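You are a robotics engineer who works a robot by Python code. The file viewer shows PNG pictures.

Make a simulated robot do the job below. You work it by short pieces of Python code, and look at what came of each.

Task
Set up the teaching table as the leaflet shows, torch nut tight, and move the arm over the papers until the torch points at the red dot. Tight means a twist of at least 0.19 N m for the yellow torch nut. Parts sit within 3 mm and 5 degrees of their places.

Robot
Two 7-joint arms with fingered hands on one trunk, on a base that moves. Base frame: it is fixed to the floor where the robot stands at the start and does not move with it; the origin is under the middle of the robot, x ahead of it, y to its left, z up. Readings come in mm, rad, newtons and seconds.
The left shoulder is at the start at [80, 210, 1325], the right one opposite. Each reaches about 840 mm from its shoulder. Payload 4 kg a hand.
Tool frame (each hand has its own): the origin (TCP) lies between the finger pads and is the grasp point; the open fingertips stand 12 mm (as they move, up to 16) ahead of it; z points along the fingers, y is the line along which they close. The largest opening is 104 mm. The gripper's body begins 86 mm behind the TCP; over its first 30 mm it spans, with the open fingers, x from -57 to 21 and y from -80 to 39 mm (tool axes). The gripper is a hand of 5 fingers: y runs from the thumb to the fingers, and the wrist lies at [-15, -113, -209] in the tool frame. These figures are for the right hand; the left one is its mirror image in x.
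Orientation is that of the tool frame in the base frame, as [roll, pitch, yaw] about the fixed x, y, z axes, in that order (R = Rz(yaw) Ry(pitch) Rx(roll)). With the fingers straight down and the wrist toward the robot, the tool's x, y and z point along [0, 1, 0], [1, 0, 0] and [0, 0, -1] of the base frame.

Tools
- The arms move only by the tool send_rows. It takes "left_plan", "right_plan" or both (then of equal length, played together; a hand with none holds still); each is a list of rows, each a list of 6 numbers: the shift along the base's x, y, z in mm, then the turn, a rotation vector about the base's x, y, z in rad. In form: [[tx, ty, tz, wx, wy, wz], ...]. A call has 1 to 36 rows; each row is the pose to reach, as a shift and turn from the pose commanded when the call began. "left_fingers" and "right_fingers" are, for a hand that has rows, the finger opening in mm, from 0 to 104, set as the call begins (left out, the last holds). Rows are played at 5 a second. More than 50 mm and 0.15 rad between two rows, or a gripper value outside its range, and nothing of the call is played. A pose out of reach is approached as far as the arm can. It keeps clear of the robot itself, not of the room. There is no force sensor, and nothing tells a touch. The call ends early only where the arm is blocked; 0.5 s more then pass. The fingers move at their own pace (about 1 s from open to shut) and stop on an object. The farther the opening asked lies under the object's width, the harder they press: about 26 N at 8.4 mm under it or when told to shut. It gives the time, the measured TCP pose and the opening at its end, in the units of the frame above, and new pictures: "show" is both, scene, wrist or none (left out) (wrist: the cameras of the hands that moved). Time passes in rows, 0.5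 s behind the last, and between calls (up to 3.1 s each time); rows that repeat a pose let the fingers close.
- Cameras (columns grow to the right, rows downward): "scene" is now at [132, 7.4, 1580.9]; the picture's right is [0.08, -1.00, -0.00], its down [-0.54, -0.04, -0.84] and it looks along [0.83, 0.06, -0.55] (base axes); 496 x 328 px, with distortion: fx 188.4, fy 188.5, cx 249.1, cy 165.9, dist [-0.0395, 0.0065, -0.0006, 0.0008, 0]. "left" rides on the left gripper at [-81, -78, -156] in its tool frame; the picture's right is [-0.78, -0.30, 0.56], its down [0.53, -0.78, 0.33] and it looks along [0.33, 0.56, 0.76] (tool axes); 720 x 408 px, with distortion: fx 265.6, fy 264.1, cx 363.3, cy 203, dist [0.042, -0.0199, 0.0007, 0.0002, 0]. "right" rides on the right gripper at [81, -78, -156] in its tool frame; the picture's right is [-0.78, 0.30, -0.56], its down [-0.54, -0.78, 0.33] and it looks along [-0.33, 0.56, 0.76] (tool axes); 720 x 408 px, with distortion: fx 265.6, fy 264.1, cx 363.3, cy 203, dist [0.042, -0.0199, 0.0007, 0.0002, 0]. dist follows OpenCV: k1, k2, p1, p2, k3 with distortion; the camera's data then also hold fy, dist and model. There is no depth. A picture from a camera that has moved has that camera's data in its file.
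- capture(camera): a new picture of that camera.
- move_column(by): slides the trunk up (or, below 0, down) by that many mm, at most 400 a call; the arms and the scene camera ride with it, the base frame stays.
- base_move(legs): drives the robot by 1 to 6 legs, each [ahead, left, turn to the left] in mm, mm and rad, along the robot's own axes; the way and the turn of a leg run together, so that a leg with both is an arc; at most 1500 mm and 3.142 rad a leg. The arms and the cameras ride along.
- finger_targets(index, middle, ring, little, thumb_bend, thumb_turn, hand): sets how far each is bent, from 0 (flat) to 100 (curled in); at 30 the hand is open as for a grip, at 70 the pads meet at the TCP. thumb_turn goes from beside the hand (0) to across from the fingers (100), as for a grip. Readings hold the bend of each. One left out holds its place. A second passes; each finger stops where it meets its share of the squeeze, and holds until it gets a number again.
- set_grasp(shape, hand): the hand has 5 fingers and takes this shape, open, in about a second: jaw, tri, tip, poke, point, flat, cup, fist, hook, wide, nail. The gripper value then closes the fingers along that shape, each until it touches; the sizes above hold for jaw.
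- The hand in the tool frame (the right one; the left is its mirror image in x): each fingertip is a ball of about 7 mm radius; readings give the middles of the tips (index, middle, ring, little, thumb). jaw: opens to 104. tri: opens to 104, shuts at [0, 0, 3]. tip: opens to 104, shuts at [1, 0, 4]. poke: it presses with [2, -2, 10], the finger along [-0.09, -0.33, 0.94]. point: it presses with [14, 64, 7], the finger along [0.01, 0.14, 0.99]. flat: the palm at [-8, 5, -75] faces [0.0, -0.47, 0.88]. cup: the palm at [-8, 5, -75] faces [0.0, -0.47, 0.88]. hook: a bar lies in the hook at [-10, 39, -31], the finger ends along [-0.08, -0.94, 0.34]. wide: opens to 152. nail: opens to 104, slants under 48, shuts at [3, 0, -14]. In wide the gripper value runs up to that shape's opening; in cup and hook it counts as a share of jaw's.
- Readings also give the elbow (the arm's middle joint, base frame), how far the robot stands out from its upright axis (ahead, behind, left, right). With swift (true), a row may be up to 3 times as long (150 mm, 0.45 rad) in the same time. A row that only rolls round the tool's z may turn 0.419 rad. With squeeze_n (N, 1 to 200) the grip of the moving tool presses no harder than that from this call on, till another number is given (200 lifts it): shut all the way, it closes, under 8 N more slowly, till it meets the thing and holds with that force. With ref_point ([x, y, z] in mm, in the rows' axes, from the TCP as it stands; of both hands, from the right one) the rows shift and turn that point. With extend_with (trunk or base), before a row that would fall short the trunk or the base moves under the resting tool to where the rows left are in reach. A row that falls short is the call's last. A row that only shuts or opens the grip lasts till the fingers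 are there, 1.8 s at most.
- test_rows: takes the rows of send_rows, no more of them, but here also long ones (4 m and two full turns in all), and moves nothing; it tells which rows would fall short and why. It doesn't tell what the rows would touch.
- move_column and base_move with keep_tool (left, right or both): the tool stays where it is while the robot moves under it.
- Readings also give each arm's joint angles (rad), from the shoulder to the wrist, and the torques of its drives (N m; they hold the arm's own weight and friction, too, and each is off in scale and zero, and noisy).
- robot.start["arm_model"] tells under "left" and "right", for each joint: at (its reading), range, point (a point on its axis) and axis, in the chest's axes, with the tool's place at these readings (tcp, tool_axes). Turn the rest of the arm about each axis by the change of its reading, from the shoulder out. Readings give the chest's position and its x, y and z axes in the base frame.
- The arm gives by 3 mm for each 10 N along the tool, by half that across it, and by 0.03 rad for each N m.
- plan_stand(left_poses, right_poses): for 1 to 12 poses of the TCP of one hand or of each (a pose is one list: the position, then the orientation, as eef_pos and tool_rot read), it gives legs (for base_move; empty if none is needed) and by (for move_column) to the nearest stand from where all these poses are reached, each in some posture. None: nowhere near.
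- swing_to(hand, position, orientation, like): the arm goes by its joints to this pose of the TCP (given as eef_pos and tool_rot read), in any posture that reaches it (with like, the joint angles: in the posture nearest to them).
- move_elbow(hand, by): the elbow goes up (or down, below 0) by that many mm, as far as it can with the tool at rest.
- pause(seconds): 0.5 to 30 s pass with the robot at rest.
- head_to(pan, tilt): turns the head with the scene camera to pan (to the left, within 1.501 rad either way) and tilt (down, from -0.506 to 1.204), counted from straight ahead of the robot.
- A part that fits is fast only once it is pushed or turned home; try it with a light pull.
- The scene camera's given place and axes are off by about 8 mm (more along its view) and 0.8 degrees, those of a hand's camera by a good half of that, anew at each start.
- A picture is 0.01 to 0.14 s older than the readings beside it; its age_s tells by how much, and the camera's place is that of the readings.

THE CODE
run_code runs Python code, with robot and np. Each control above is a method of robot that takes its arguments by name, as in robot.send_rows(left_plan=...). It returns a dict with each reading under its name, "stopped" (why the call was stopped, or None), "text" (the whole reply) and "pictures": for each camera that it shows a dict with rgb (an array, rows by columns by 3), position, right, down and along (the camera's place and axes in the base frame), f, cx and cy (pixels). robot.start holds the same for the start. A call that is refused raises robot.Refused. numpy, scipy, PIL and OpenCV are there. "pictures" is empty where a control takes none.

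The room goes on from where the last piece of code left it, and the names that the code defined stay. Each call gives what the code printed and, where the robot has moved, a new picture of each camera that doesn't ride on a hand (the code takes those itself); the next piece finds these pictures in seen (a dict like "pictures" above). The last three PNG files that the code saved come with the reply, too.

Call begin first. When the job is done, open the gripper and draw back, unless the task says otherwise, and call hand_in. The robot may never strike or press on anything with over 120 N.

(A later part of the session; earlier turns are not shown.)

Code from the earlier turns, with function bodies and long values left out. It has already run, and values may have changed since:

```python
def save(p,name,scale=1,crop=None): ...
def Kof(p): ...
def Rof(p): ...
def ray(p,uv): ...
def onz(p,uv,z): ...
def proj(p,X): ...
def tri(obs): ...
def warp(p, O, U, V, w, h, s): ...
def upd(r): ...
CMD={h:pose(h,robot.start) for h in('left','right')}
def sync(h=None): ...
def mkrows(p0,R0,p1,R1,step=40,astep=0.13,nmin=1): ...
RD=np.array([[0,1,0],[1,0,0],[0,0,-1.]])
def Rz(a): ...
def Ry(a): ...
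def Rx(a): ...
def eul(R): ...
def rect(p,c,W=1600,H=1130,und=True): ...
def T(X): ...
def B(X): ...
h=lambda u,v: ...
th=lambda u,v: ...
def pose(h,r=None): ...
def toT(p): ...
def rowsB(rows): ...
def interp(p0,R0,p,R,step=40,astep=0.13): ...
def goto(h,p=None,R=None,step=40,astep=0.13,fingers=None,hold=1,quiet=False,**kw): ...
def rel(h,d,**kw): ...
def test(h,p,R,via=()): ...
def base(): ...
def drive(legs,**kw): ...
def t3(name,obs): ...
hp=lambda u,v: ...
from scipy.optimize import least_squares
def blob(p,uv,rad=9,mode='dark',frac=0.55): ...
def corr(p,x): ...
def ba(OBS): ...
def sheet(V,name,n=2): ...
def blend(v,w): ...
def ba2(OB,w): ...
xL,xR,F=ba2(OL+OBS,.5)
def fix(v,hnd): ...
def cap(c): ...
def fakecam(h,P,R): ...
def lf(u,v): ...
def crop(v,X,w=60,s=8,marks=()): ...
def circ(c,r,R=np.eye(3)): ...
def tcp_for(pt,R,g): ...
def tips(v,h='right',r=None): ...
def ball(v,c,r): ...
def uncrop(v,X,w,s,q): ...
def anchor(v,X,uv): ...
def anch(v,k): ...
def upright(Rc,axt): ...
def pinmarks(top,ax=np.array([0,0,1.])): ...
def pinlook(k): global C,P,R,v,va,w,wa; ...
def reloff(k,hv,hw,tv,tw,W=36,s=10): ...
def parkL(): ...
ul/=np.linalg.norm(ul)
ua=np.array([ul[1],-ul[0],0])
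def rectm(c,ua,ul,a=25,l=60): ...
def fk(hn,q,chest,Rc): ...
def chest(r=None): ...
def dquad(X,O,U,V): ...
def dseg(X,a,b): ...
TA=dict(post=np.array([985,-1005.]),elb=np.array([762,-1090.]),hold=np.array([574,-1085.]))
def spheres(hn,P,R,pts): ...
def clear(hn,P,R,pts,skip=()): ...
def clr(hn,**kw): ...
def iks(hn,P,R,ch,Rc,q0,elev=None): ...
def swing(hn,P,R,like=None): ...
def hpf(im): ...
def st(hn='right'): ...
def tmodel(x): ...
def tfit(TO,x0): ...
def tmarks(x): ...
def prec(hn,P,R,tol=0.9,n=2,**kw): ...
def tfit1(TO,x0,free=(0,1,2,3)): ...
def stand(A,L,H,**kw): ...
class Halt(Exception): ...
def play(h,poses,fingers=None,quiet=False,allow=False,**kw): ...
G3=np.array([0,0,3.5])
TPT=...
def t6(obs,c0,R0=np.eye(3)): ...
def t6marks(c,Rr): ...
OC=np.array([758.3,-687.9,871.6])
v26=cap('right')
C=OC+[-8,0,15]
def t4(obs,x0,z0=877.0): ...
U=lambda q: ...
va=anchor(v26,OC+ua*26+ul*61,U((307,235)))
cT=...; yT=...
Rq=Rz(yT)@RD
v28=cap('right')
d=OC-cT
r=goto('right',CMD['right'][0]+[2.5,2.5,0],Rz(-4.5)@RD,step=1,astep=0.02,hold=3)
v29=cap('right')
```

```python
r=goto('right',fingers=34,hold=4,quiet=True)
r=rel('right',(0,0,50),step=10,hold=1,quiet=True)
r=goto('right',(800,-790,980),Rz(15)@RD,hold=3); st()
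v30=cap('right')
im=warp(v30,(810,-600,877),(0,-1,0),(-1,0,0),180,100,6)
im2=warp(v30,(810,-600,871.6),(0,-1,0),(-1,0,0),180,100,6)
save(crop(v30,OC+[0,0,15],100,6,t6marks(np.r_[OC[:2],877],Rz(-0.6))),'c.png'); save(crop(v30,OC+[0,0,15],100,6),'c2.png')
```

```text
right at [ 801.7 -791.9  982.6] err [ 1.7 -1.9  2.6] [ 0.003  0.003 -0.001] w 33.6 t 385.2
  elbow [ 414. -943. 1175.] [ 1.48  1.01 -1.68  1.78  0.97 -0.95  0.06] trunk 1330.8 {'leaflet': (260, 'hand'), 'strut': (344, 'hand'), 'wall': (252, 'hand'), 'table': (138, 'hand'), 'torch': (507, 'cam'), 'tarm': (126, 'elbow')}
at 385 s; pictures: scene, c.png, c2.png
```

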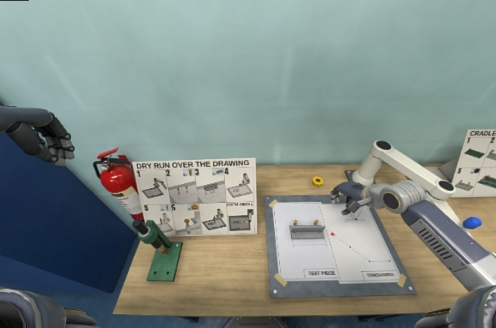

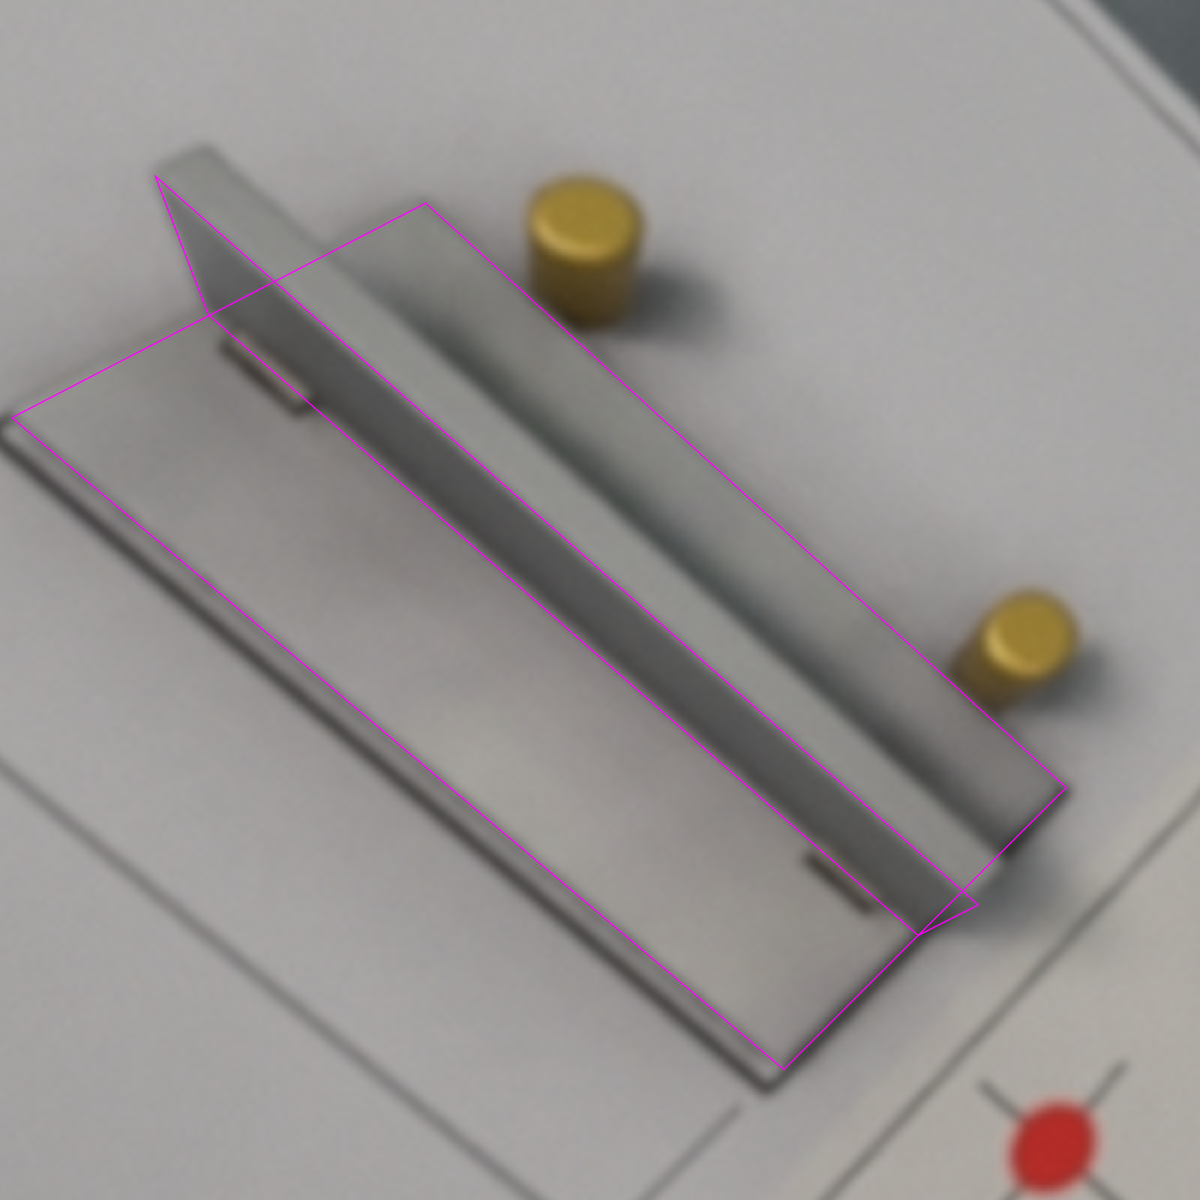

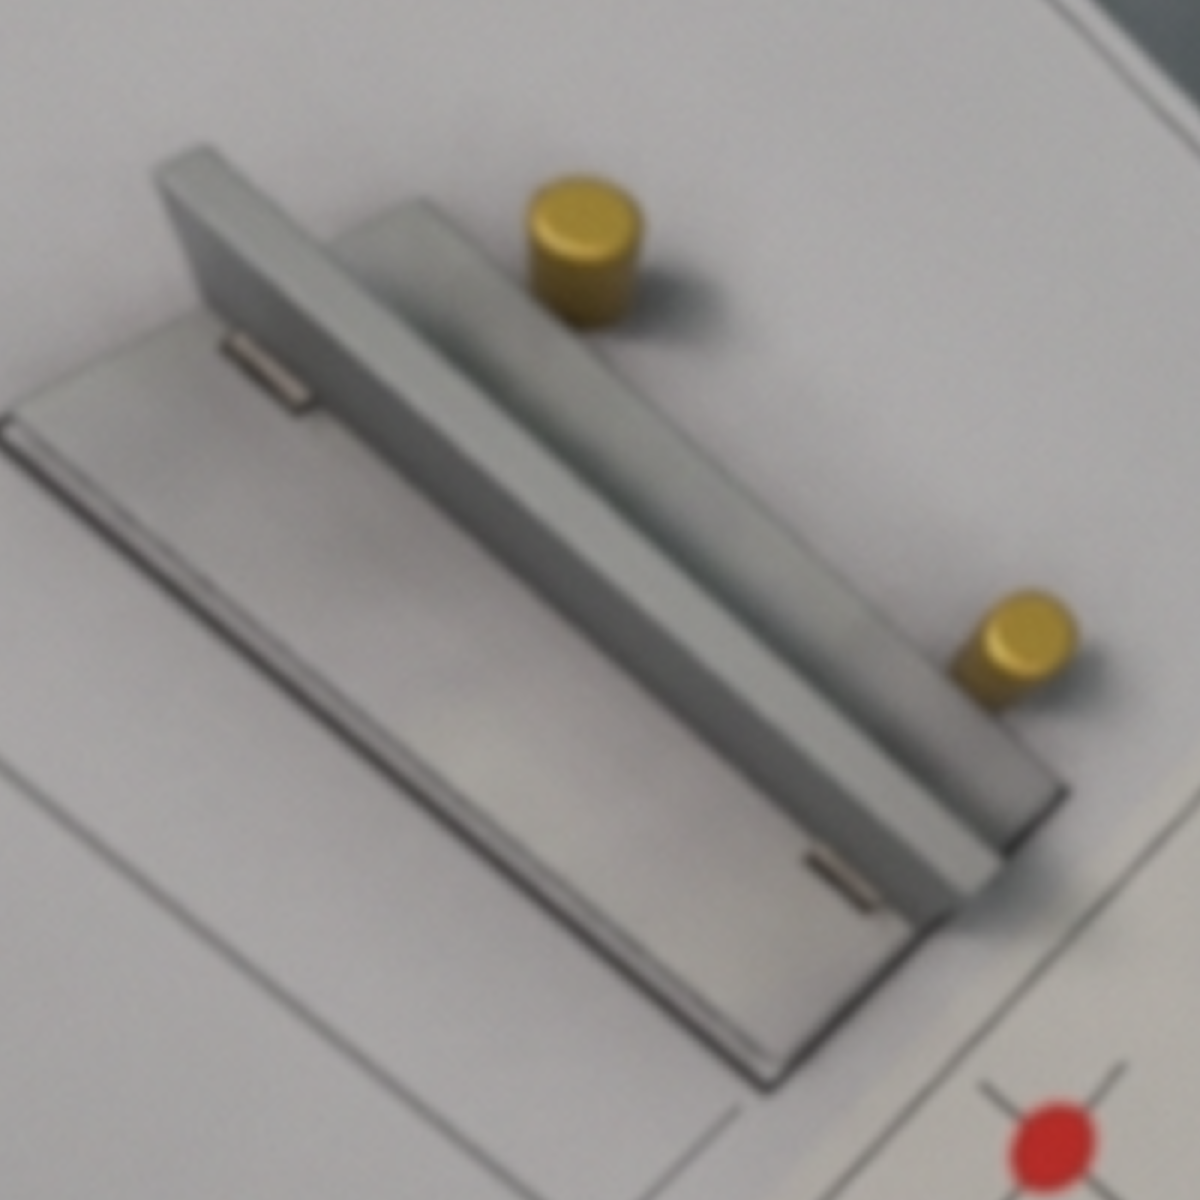

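```python
goto('right',(760,-740,1260),Rz(0)@RD,quiet=True,fingers=60); st()
r=upd(robot.move_column(by=80)); sync()
stand(140,-780,0); st(); st('left'); print(CMD['right'][0])
AV=[]
for P,R in[((640,-1050,1260),Rz(-35)@RD),((640,-1190,1230),Rz(20)@RD),((800,-1050,1250),Rz(-30)@RD)]:
    t=test('right',P,R)
    if 'short' in t: print(t); continue
    goto('right',P,R,hold=3); st(); AV.append(cap('right')); save(AV[-1],'r%d.png'%len(AV),2)
```

```text
elbow [ 492. -980. 1330.] [ 1.24  1.62 -0.96  2.05  1.43 -1.63  0.76] trunk 1326.3 {'leaflet': (297, 'hand'), 'strut': (382, 'hand'), 'wall': (299, 'hand'), 'table': (389, 'elbow'), 'torch': (525, 'cam'), 'tarm': (187, 'elbow')}
base (array([ 135. , -782.1]), np.float64(-0.23), 1405.5)
  elbow [  296. -1282.  1407.] [ 1.24  1.62 -0.96  2.05  1.43 -1.63  0.76] trunk 1405.5 {'leaflet': (652, 'hand'), 'strut': (728, 'hand'), 'wall': (498, 'hand'), 'table': (495, 'hand'), 'torch': (853, 'cam'), 'tarm': (266, 'hand')}
  elbow [ 183. -275. 1439.] [ 1.64  1.72 -0.87  1.83  1.74 -1.58  0.3 ] trunk 1405.5 {'leaflet': (441, 'hand'), 'strut': (456, 'hand'), 'wall': (535, 'hand'), 'table': (551, 'hand'), 'torch': (363, 'hand'), 'tarm': (604, 'upper')}
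[  560.077 -1043.775  1338.5  ]
right at [  638.9 -1048.2  1258.6] err [-1.1  1.8 -1.4] [-0.001  0.002  0.   ] w 58.3 t 394.3
  elbow [  376. -1244.  1413.] [ 0.93  1.64 -1.34  1.86  1.04 -1.72  1.44] trunk 1396.6 {'leaflet': (575, 'cam'), 'strut': (648, 'cam'), 'wall': (425, 'hand'), 'table': (415, 'hand'), 'torch': (773, 'cam'), 'tarm': (174, 'hand')}
right at [  640.3 -1188.5  1230.6] err [0.3 1.5 0.6] [ 0.004  0.001 -0.002] w 58.3 t 396.6
  elbow [  254. -1284.  1342.] [ 1.37  1.4  -1.23  1.51  1.54 -1.27 -0.27] trunk 1398.8 {'leaflet': (702, 'hand'), 'strut': (782, 'hand'), 'wall': (410, 'hand'), 'table': (389, 'hand'), 'torch': (899, 'upper'), 'tarm': (161, 'hand')}
right at [  801.2 -1048.3  1252.5] err [1.2 1.7 2.5] [-0.001  0.002  0.001] w 58.3 t 399.1
  elbow [  451. -1179.  1413.] [ 0.6   1.63 -1.42  1.16  1.   -1.42  1.08] trunk 1400.6 {'leaflet': (516, 'cam'), 'strut': (603, 'cam'), 'wall': (260, 'hand'), 'table': (410, 'hand'), 'torch': (773, 'cam'), 'tarm': (158, 'hand')}
at 399 s; pictures: scene, r1.png, r2.png, r3.png
```

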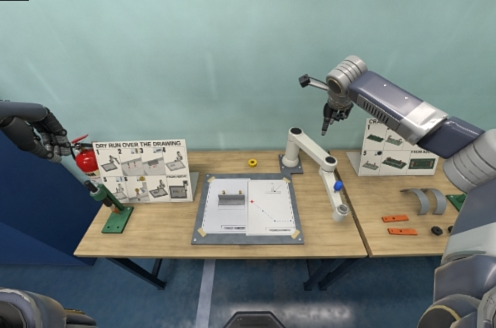

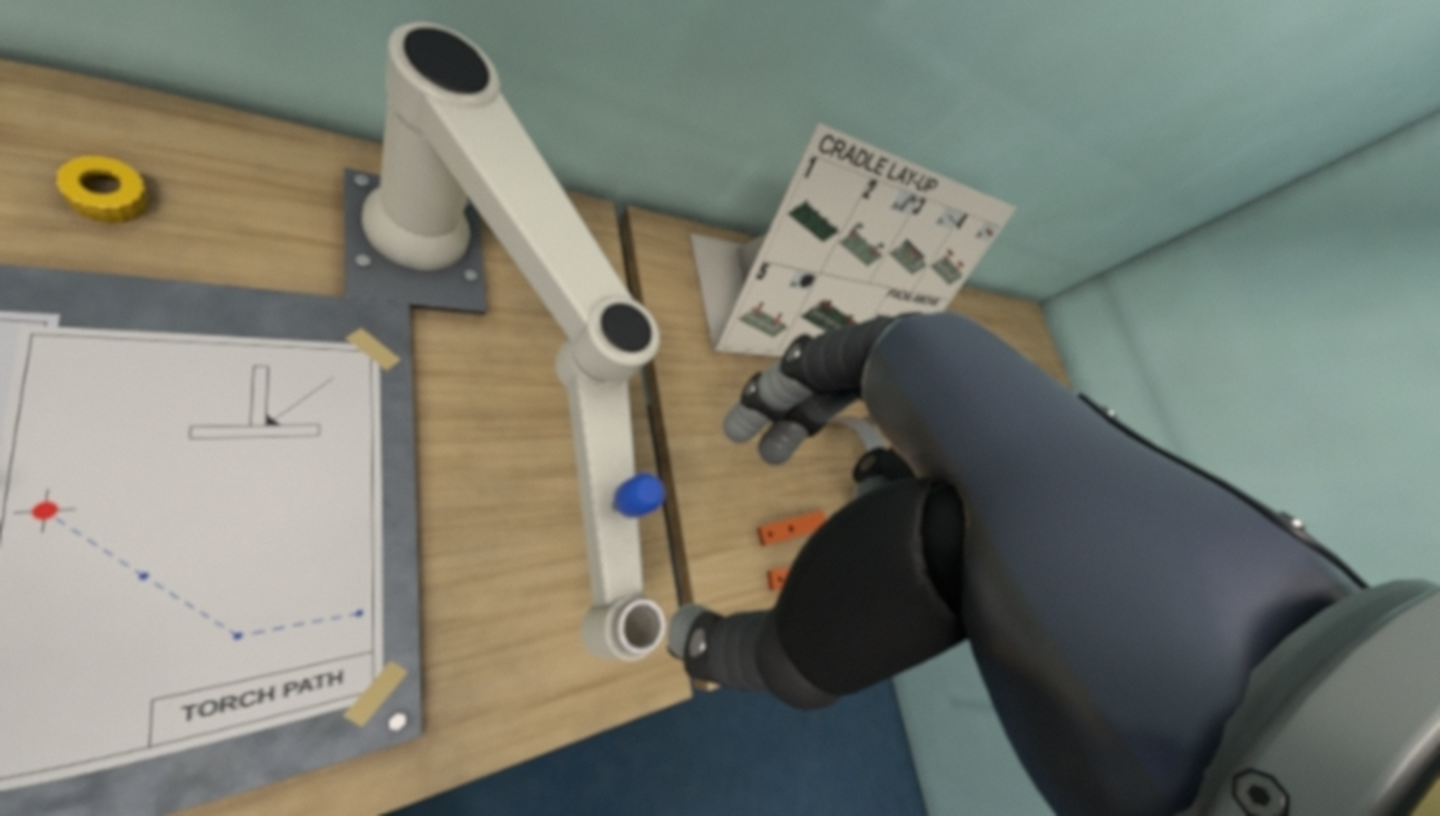

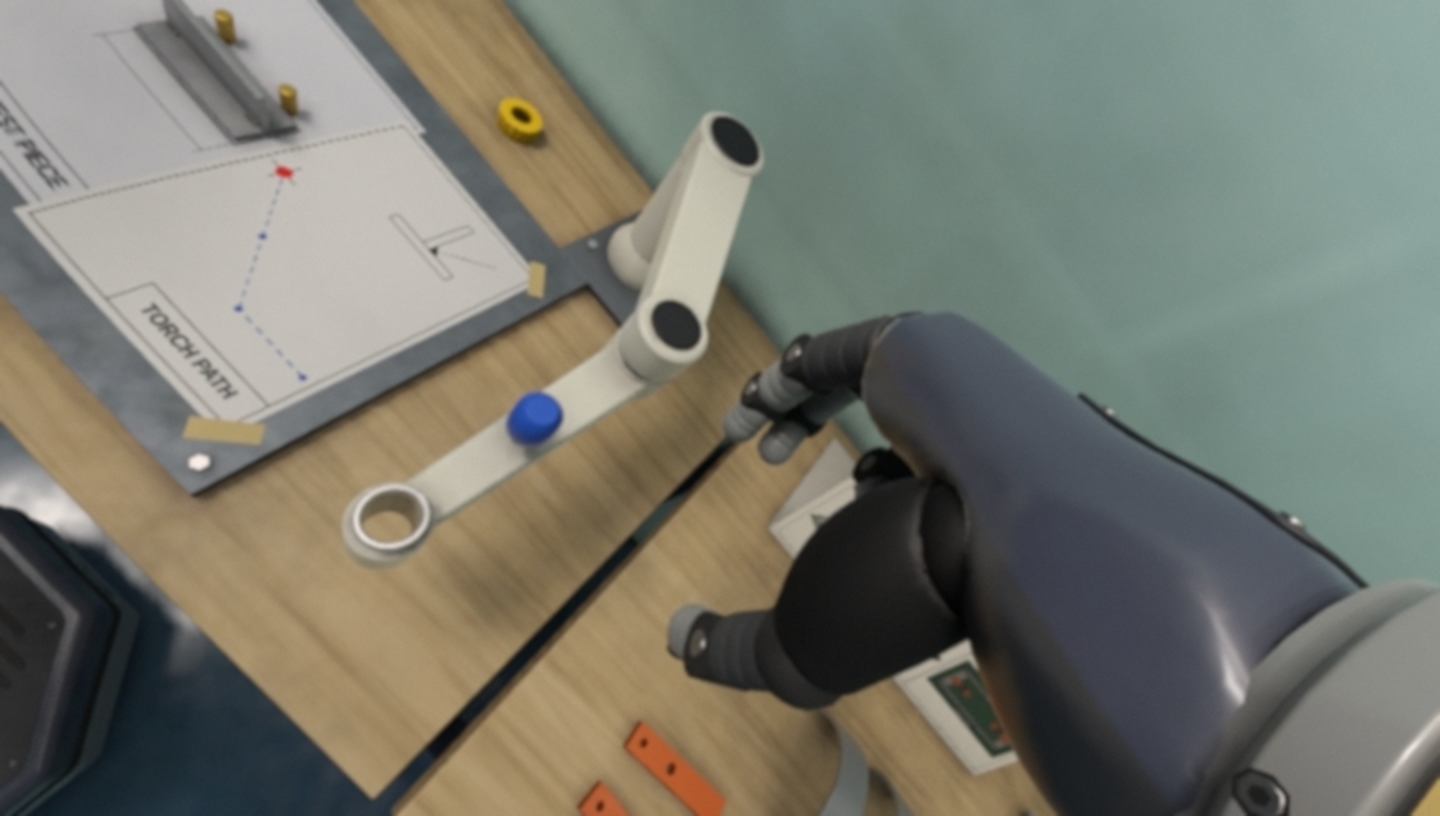

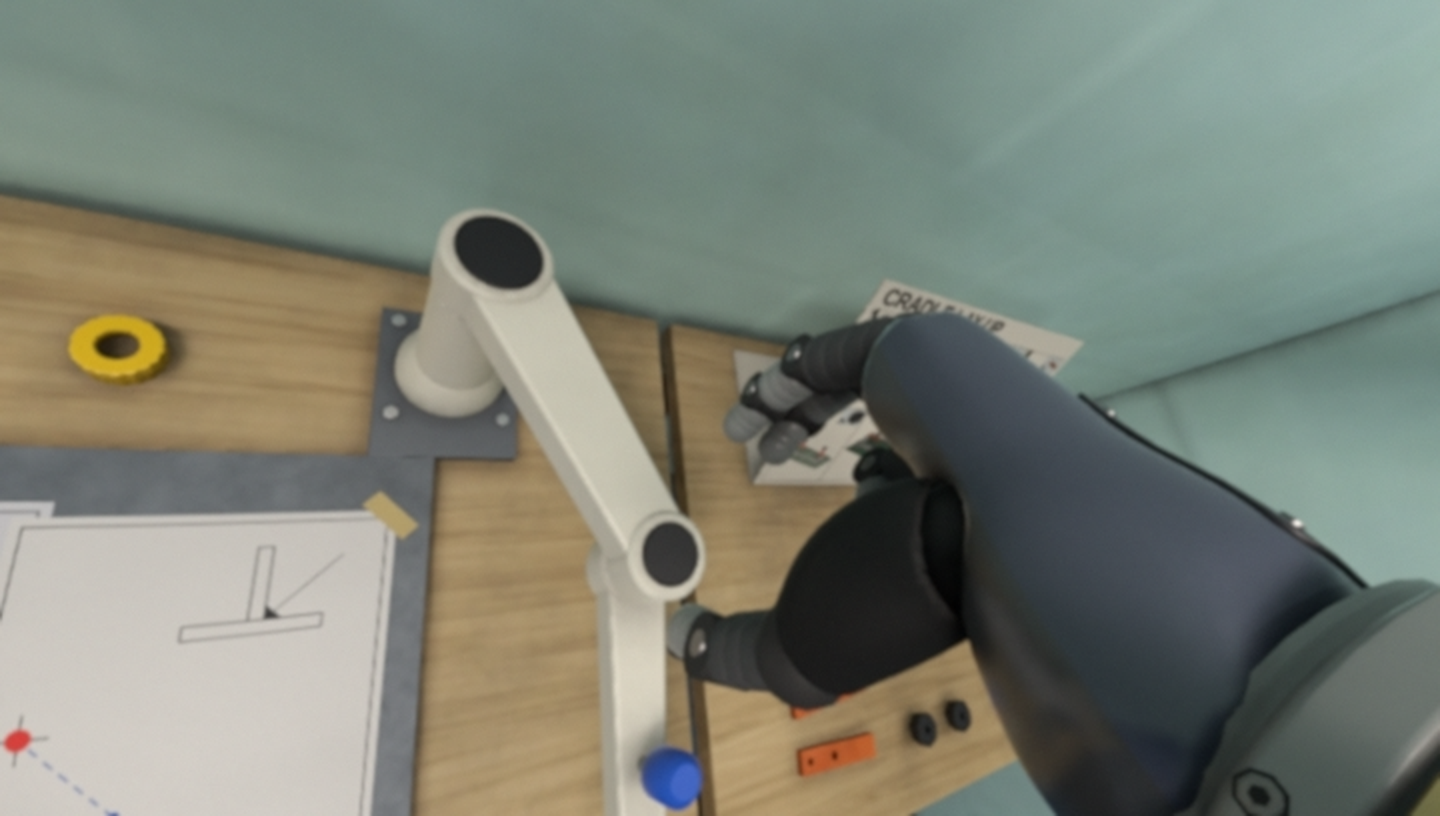

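```python
a,b,c=AV
J1=t3('post',[(a,hp(447,60)),(b,hp(735,141)),(c,hp(499,252))])
J2=t3('elbow',[(a,hp(626,327)),(b,hp(676,325)),(c,hp(670,553))])
KN=t3('knob top',[(a,hp(650,491)),(b,hp(541,409)),(c,hp(683,779))])
KC=t3('knob mid',[(a,hp(640,496)),(b,hp(535,418)),(c,hp(672,778))])
HO=t3('holder top',[(a,hp(640,625)),(b,hp(392,518))])
t3('red',[(a,hp(45,510)),(b,hp(284,172)),(c,hp(17,740))]); print(F['red'])
t3('nut',[(a,hp(100,182)),(b,hp(521,115)),(c,hp(117,345))])
print('L1',np.linalg.norm((J2-J1)[:2]),'L2',np.linalg.norm((HO-J2)[:2]),'knob',np.linalg.norm((KN-J2)[:2]))
mk=[circ(HO,17),circ(HO,13.5),circ(HO-[0,0,14],21),circ(HO-[0,0,60],21),circ(KN,8),circ(KC,14)]
save(np.hstack([crop(x,(HO+KC)/2,70,5,mk) for x in(a,b)]),'c.png')
s=cap('scene'); save(s,'s.png',8,(270,110,370,240))
```

```text
post [ 1008.1 -1006.   1083.9] [0.58, 0.23, 0.38]
elbow [  804.1 -1111.7  1083.8] [0.54, 0.39, 0.46]
knob top [  679.4 -1105.6  1087.9] [1.06, 0.73, 0.92]
knob mid [  678.5 -1105.6  1074.2] [0.37, 0.39, 0.02]
holder top [  594.4 -1102.4  1050.1] [0.08, 0.08]
red [ 746.6 -784.5  873.2] [0.7, 0.28, 0.56]
[ 747.015 -783.987  871.349]
nut [ 999.1 -793.6  883.7] [0.69, 0.2, 0.63]
L1 229.76644624108667 L2 209.85824560129944 knob 124.83438238484312
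at 399 s; pictures: c.png, s.png
```

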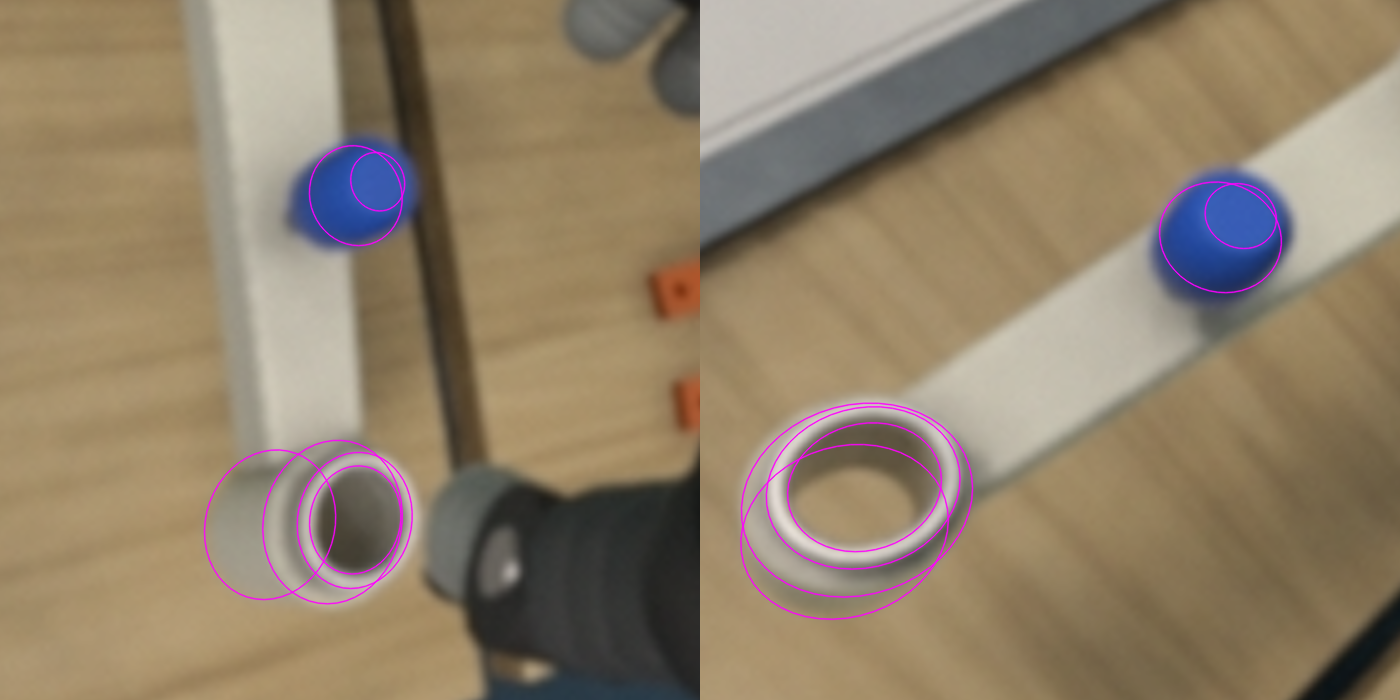

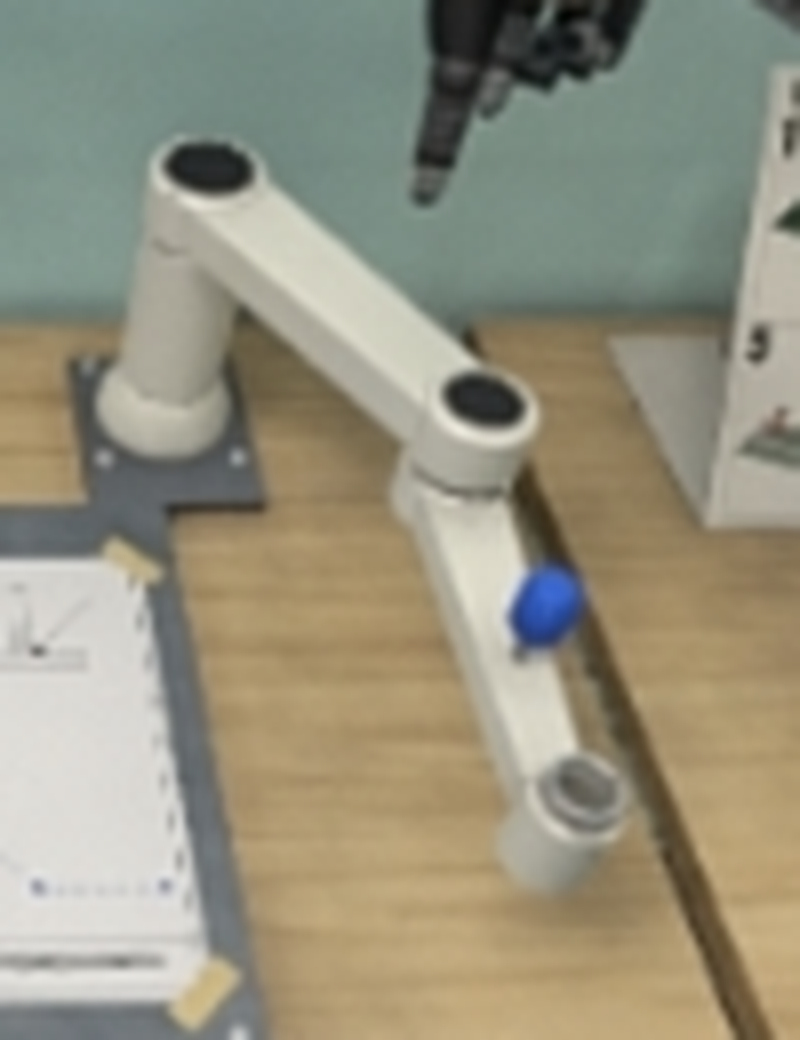

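```python
L1,L2,LK=230.,210.,125.3
RED=np.array([746.9,-784.1,871.5])
def armik(h,L=L2):
    d=np.array(h[:2])-J1[:2]; D=np.linalg.norm(d); t=np.arctan2(d[1],d[0])%(2*np.pi)
    a1=t+np.arccos((L1**2+D*D-L*L)/(2*L1*D)); e=J1[:2]+L1*np.array([np.cos(a1),np.sin(a1)]); a2=np.arctan2(*(np.array(h[:2])-e)[::-1])%(2*np.pi); return np.array([a1,a2])
def armfk(q,L): return J1[:2]+L1*np.array([np.cos(q[0]),np.sin(q[0])])+L*np.array([np.cos(q[1]),np.sin(q[1])])
qa=np.array([np.arctan2(*(J2-J1)[1::-1])%(2*np.pi),np.arctan2(*(HO-J2)[1::-1])%(2*np.pi)]); qb=armik(RED)
print(np.degrees(qa),np.degrees(qb),armfk(qa,LK),armfk(qb,LK))
YK=60; GK=np.array([0,0.5,3.5])
path=[]
for t in np.linspace(0,1,33)[1:]:
    q=qa+(qb-qa)*t; Rk=Rz(YK+np.degrees(q[1]-qa[1]))@RD; path.append((tcp_for(np.r_[armfk(q,LK),1073],Rk,GK),Rk))
Rk0=Rz(YK)@RD; P0=tcp_for(np.r_[KC[:2],1073],Rk0,GK)
print(test('right',*path[-1],via=[(P0+[0,0,80],Rk0),(P0,Rk0),path[8],path[16],path[24]]))
goto('right',P0+[0,0,110],Rk0,fingers=58,squeeze_n=200,quiet=True); st()
v31=prec('right',P0+[0,0,35],Rk0,step=20); tp=tips(v31)
save(crop(v31,KC,80,6,[circ(KN,10),circ(KC,16)]+[ball(v31,tp[i],7) for i in(0,1,4)]),'c.png')
```

```text
[207.381 177.475] [176.437  98.67 ] [  678.7   -1106.252] [ 759.667 -867.832]
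every row is in reach
right 
  elbow [  341. -1254.  1318.] [ 1.05  1.34 -1.23  1.22  1.76 -1.41 -0.95] trunk 1397.2 {'leaflet': (586, 'hand'), 'strut': (663, 'hand'), 'wall': (373, 'hand'), 'table': (344, 'hand'), 'torch': (842, 'hand'), 'tarm': (98, 'hand')}
right at [  678.4 -1106.1  1111.3] err [-0.2  1.9 -0.7] [ 0.004 -0.005  0.001] w 57.9 t 403.6
  prec err [ 0.  -0.7 -0.2]
at 404 s; pictures: scene, c.png
```

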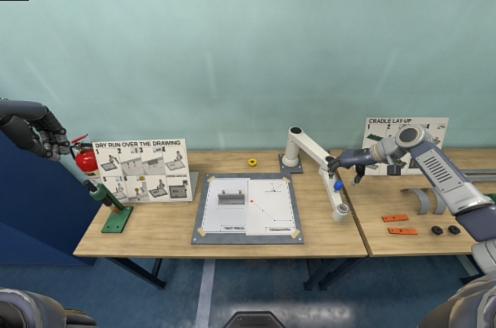

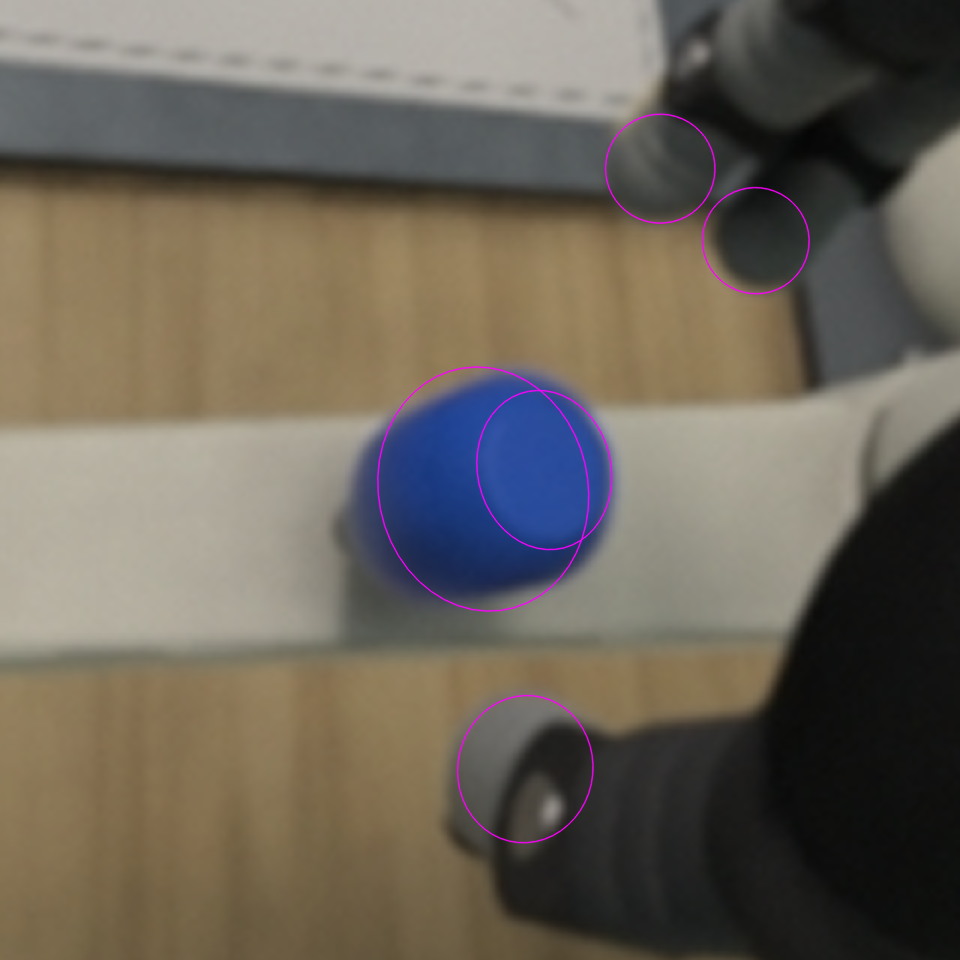

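```python
v32=prec('right',P0+[0,0,-3],Rk0,step=10,fingers=50)
r=goto('right',fingers=0,hold=6,squeeze_n=18); print(r['right_fingertips'])
off=CMD['right'][0]-P0; print(off); tq0=np.array(r['right_joint torques'])
r=play('right',[(p+off,R_) for p,R_ in path[:6]]+[(path[5][0]+off,path[5][1])]); print(r['right_fingertips'],np.array(r['right_joint torques'])-tq0)
v33=cap('right'); save(v33,'r.png',2)
```

```text
right at [  678.6 -1105.7  1074.7] err [0.2 1.9 0.7] [ 0.005 -0.003  0.001] w 49.2 t 404.9
  prec err [-0.7 -1.1  0.4]
right at [  677.2 -1105.4  1074. ] err [-0.6  1.7  1.1] [ 0.005 -0.003  0.001] w 18.9 t 408.5
[[7.9, 15.0, 4.1], [-9.1, 15.8, 3.8], [-24.8, -5.1, -65.3], [-37.7, -6.3, -71.0], [0.0, -18.5, 2.4]]
[-0.444 -1.037 -3.63 ]
right at [  674.6 -1052.9  1072.6] err [ 0.8  1.8 -0.3] [-0.002 -0.003  0.002] w 18.8 t 410.2
[[9.1, 13.7, 3.0], [-9.0, 15.1, 3.3], [-26.5, -4.3, -66.6], [-37.7, -6.3, -71.0], [-0.1, -20.1, 3.3]] [-2.24 -3.18  0.43  0.06  0.02  1.02  0.04]
at 410 s; pictures: scene, r.png
```

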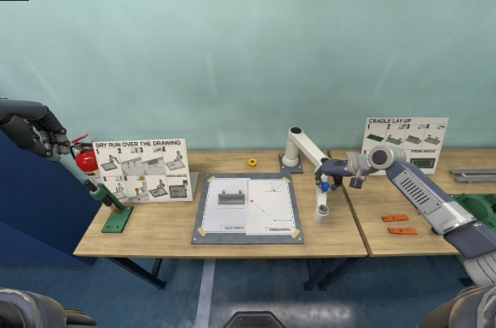

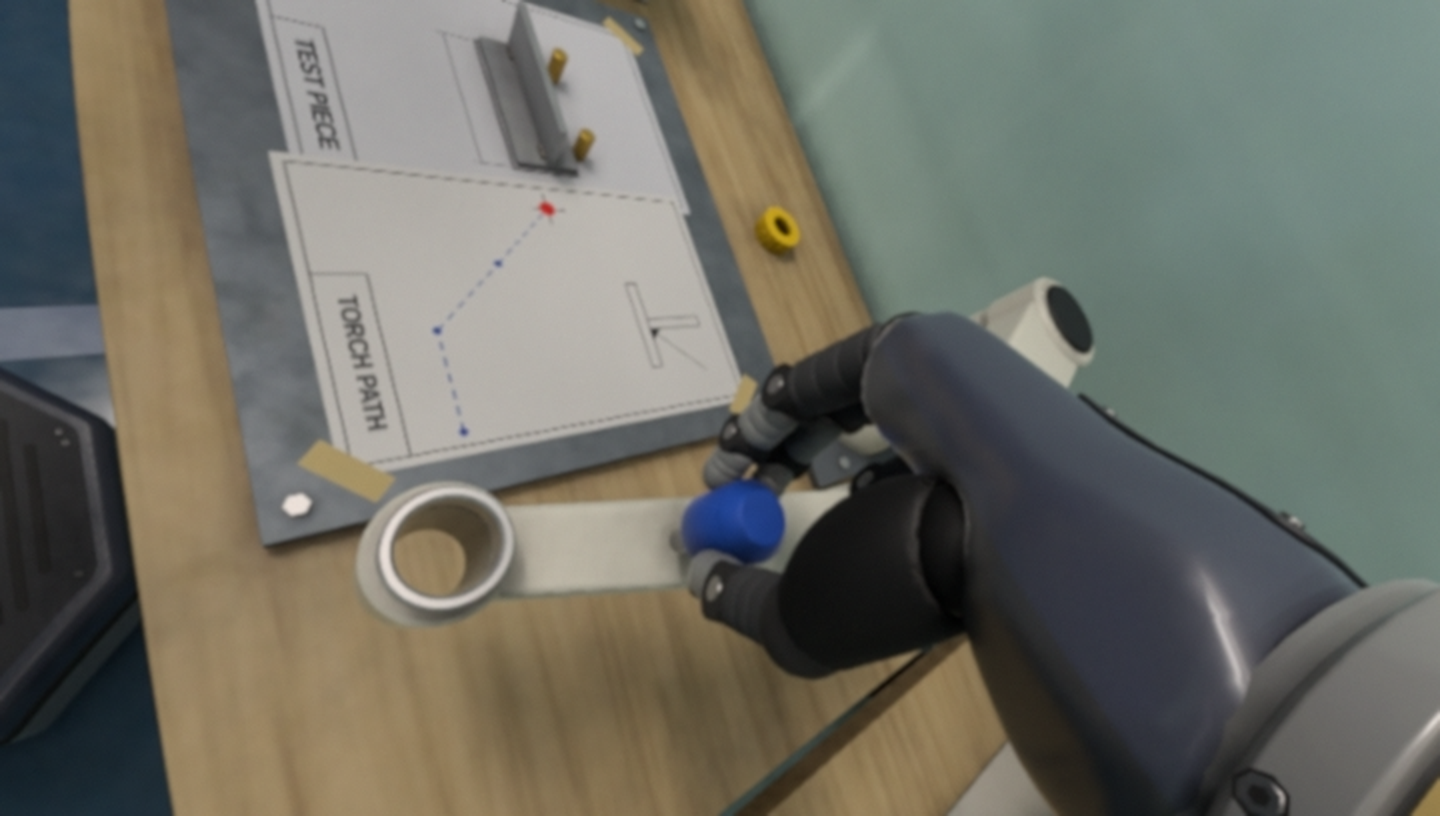

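```python
r=play('right',[(p+off,R_) for p,R_ in path[6:]]+[(path[-1][0]+off,path[-1][1])]*2); print(r['right_fingertips']); st()
v34=cap('right'); HZ=1049.5
mk=[circ(np.r_[RED[:2],HZ],17.5),circ(np.r_[RED[:2],HZ],13.5),circ(RED,5)]
save(v34,'r.png',2); save(crop(v34,np.r_[RED[:2],HZ],70,6,mk),'c.png')
```

```text
right at [ 757.3 -867.4 1074.2] err [-1.5  1.3  1.3] [-0.003 -0.003  0.   ] w 19.5 t 416.5
[[8.1, 13.5, 3.3], [-9.3, 15.9, 4.1], [-26.5, -4.3, -66.6], [-37.7, -6.3, -71.0], [1.9, -18.9, 1.7]]
  elbow [  464. -1084.  1254.] [ 0.28  1.09 -1.31  1.24  0.42 -1.4   1.23] trunk 1396.6 {'leaflet': (324, 'cam'), 'strut': (391, 'cam'), 'wall': (301, 'hand'), 'table': (229, 'hand'), 'torch': (548, 'cam'), 'tarm': (97, 'hand')}
at 417 s; pictures: scene, r.png, c.png
```

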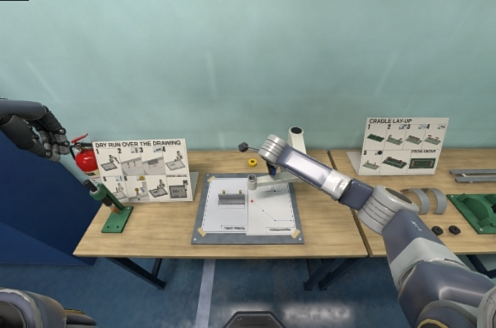

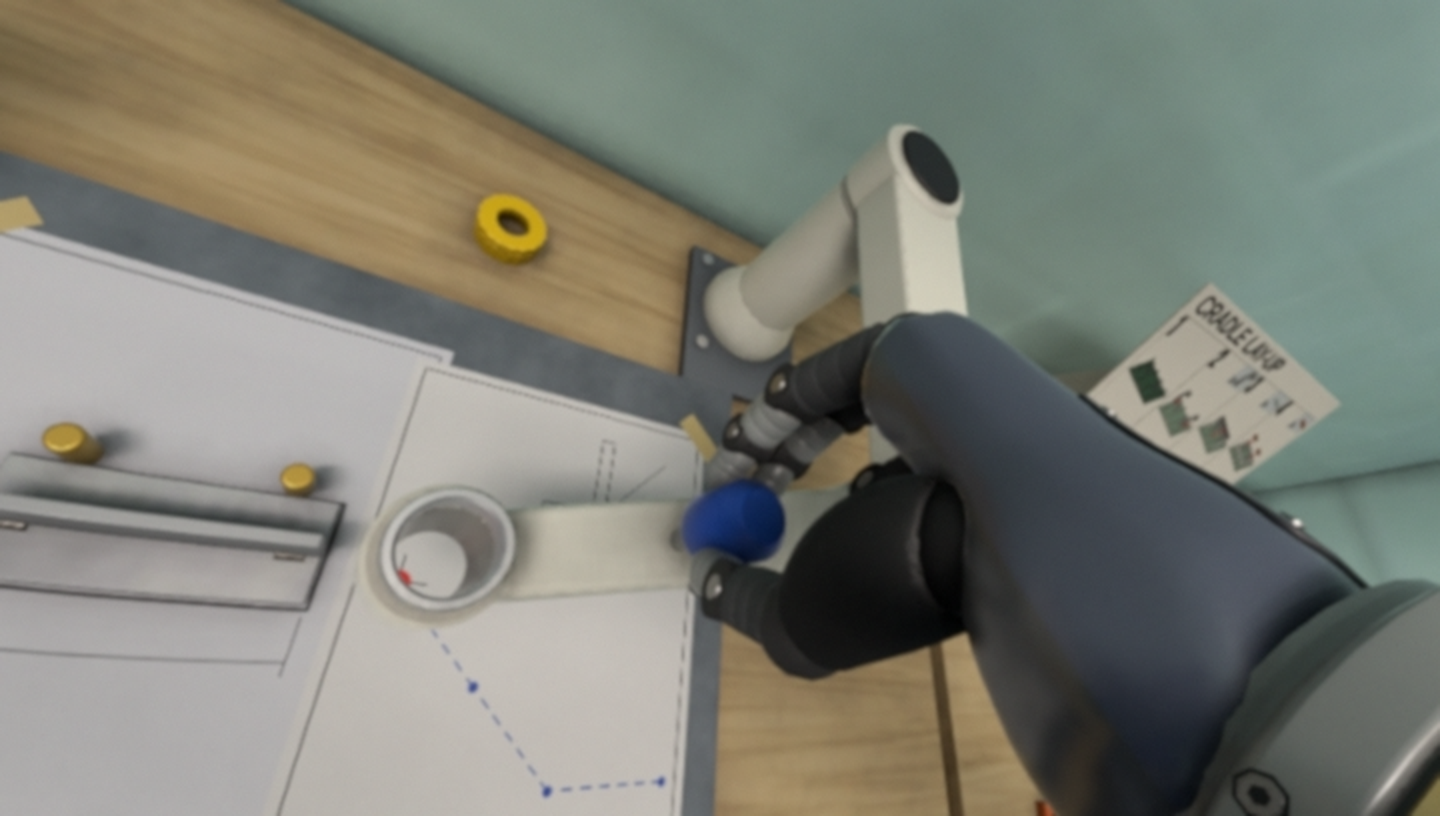

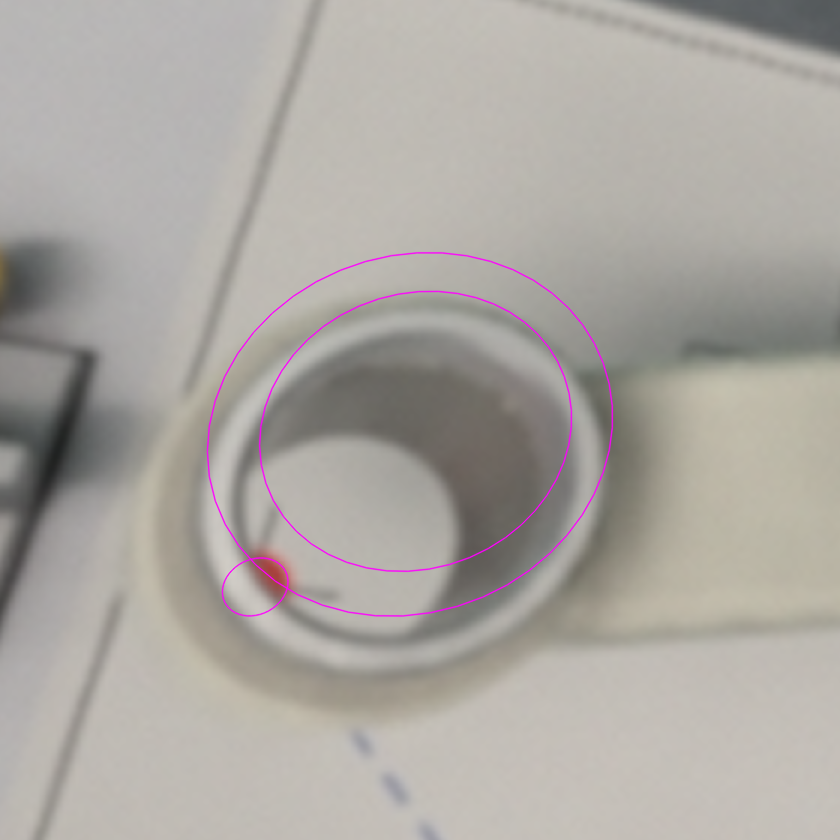

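```python
H=onz(v34,uncrop(v34,np.r_[RED[:2],HZ],70,6,(404,488)),HZ); print(H)
d=armfk(qb,LK)-armfk(armik(H),LK); print(d)
rel('right',np.r_[d,0],step=1,hold=3)
r=goto('right',fingers=56,hold=4,quiet=True)
v35=cap('right'); save(crop(v35,np.r_[RED[:2],HZ],70,6,mk),'c.png')
rel('right',(0,0,90),step=15,quiet=True)
v36=cap('right'); save(crop(v36,np.r_[RED[:2],HZ],50,8,mk),'c2.png')
```

```text
[ 740.955 -783.797 1049.5  ]
[ 3.512 -0.71 ]
right at [ 761.2 -866.9 1073.2] err [-1.1  2.5  0.3] [-0.003 -0.003  0.   ] w 19.5 t 418.0
at 422 s; pictures: scene, c.png, c2.png
```

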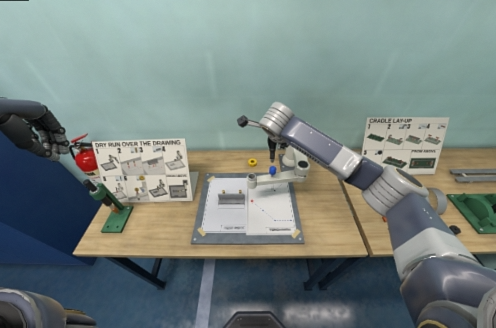

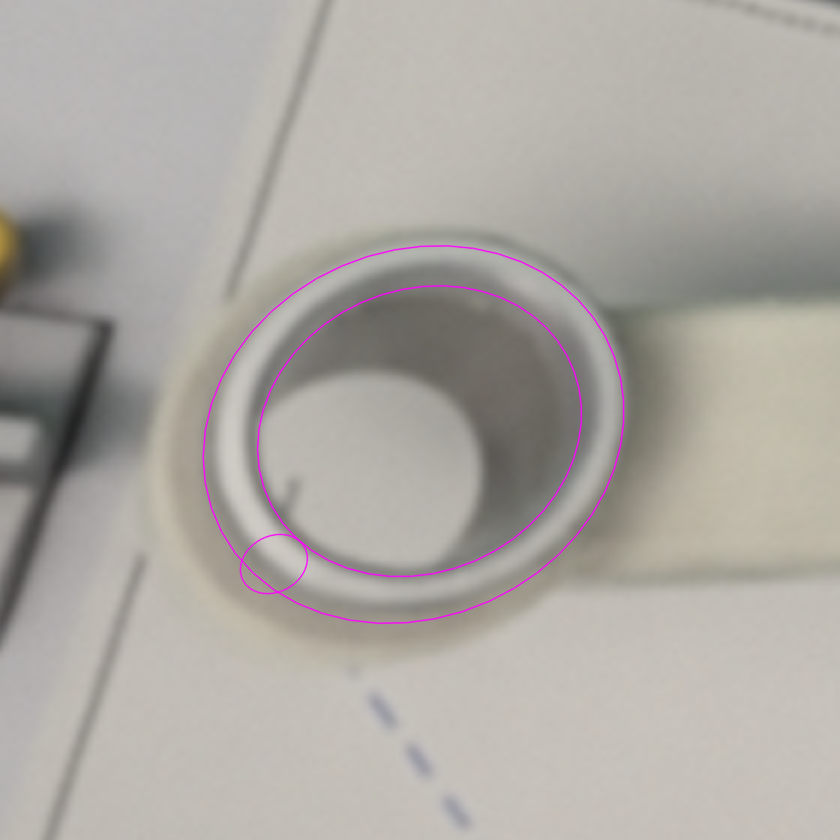

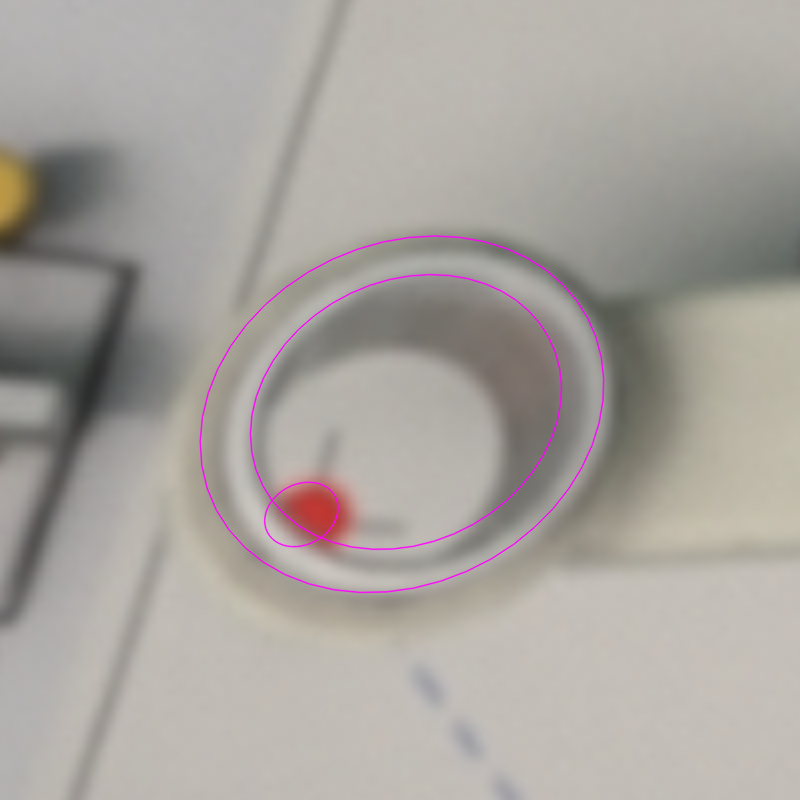

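```python
TA.update(post=J1[:2],elb=armfk(qb,0),hold=RED[:2])
goto('right',(680,-900,1300),Rz(20)@RD,quiet=True)
goto('left',(540,-260,1400),quiet=True)
stand(200,-450,0); st(); st('left'); print(CMD['left'][0],CMD['right'][0])
RTo=Rz(55)@RD
TC=np.array([683,-177,1118.])
print(test('right',tcp_for(TC+[0,0,190],RTo,G3),RTo,via=[(tcp_for(TC+[0,0,50],RTo,G3),RTo),(tcp_for(TC+[0,0,-25],RTo,G3),RTo)]))
```

```text
base (array([ 200.1, -448.7]), np.float64(0.06), 1397.8)
  elbow [ 518. -829. 1337.] [ 0.57  1.4  -0.97  1.65  1.06 -1.62  0.5 ] trunk 1397.8 {'leaflet': (235, 'hand'), 'strut': (289, 'hand'), 'wall': (306, 'hand'), 'table': (395, 'elbow'), 'torch': (402, 'hand'), 'tarm': (246, 'elbow')}
  elbow [ 253.   58. 1419.] [ 1.6   1.68 -0.9   1.36  1.68 -1.61 -0.17] trunk 1397.8 {'leaflet': (415, 'hand'), 'strut': (468, 'hand'), 'wall': (457, 'hand'), 'table': (552, 'hand'), 'torch': (382, 'hand'), 'tarm': (686, 'upper')}
[ 600.808   79.985 1396.4  ] [ 744.112 -557.22  1298.5  ]
every row is in reach
right
at 429 s; pictures: scene
```

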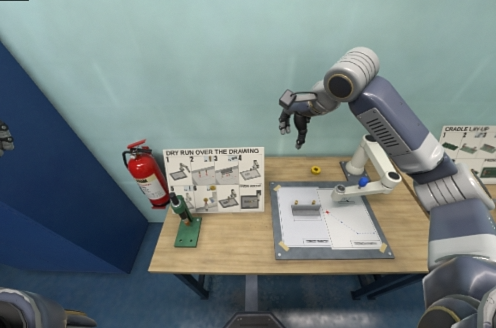

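```python
goto('right',(700,-290,1200),Rz(15)@RD,hold=3,fingers=44); st()
w1=cap('right')
w2=prec('right',tcp_for(TC+[0,0,30],RTo,G3),RTo,step=25); st()
mk=[circ(TC,10),circ(TC-[0,0,56],10),circ(TC-[0,0,56],16),circ(TC-[0,0,60],22)]
save(np.hstack([crop(x,TC-[0,0,25],60,6,mk) for x in(w1,w2)]),'c.png')
```

```text
right at [ 698.7 -290.5 1198.2] err [-1.3 -0.5 -1.8] [ 0.002 -0.003 -0.007] w 43.6 t 431.2
  elbow [ 567. -624. 1322.] [-0.17  1.34 -1.24  1.34  0.66 -1.55  1.1 ] trunk 1400.2 {'leaflet': (180, 'hand'), 'strut': (196, 'hand'), 'wall': (355, 'hand'), 'table': (356, 'hand'), 'torch': (140, 'hand'), 'tarm': (243, 'elbow')}
right at [ 683.5 -178.4 1154.2] err [-0.5 -1.8  1.3] [ 0.009 -0.001 -0.001] w 43.6 t 433.2
  prec err [-0.1 -0.5 -0.4]
  elbow [ 555. -571. 1319.] [-0.36  1.31 -1.23  0.97  0.96 -1.07  0.35] trunk 1398.8 {'leaflet': (162, 'hand'), 'strut': (166, 'hand'), 'wall': (365, 'hand'), 'table': (308, 'hand'), 'torch': (71, 'hand'), 'tarm': (270, 'elbow')}
at 434 s; pictures: scene, c.png
```

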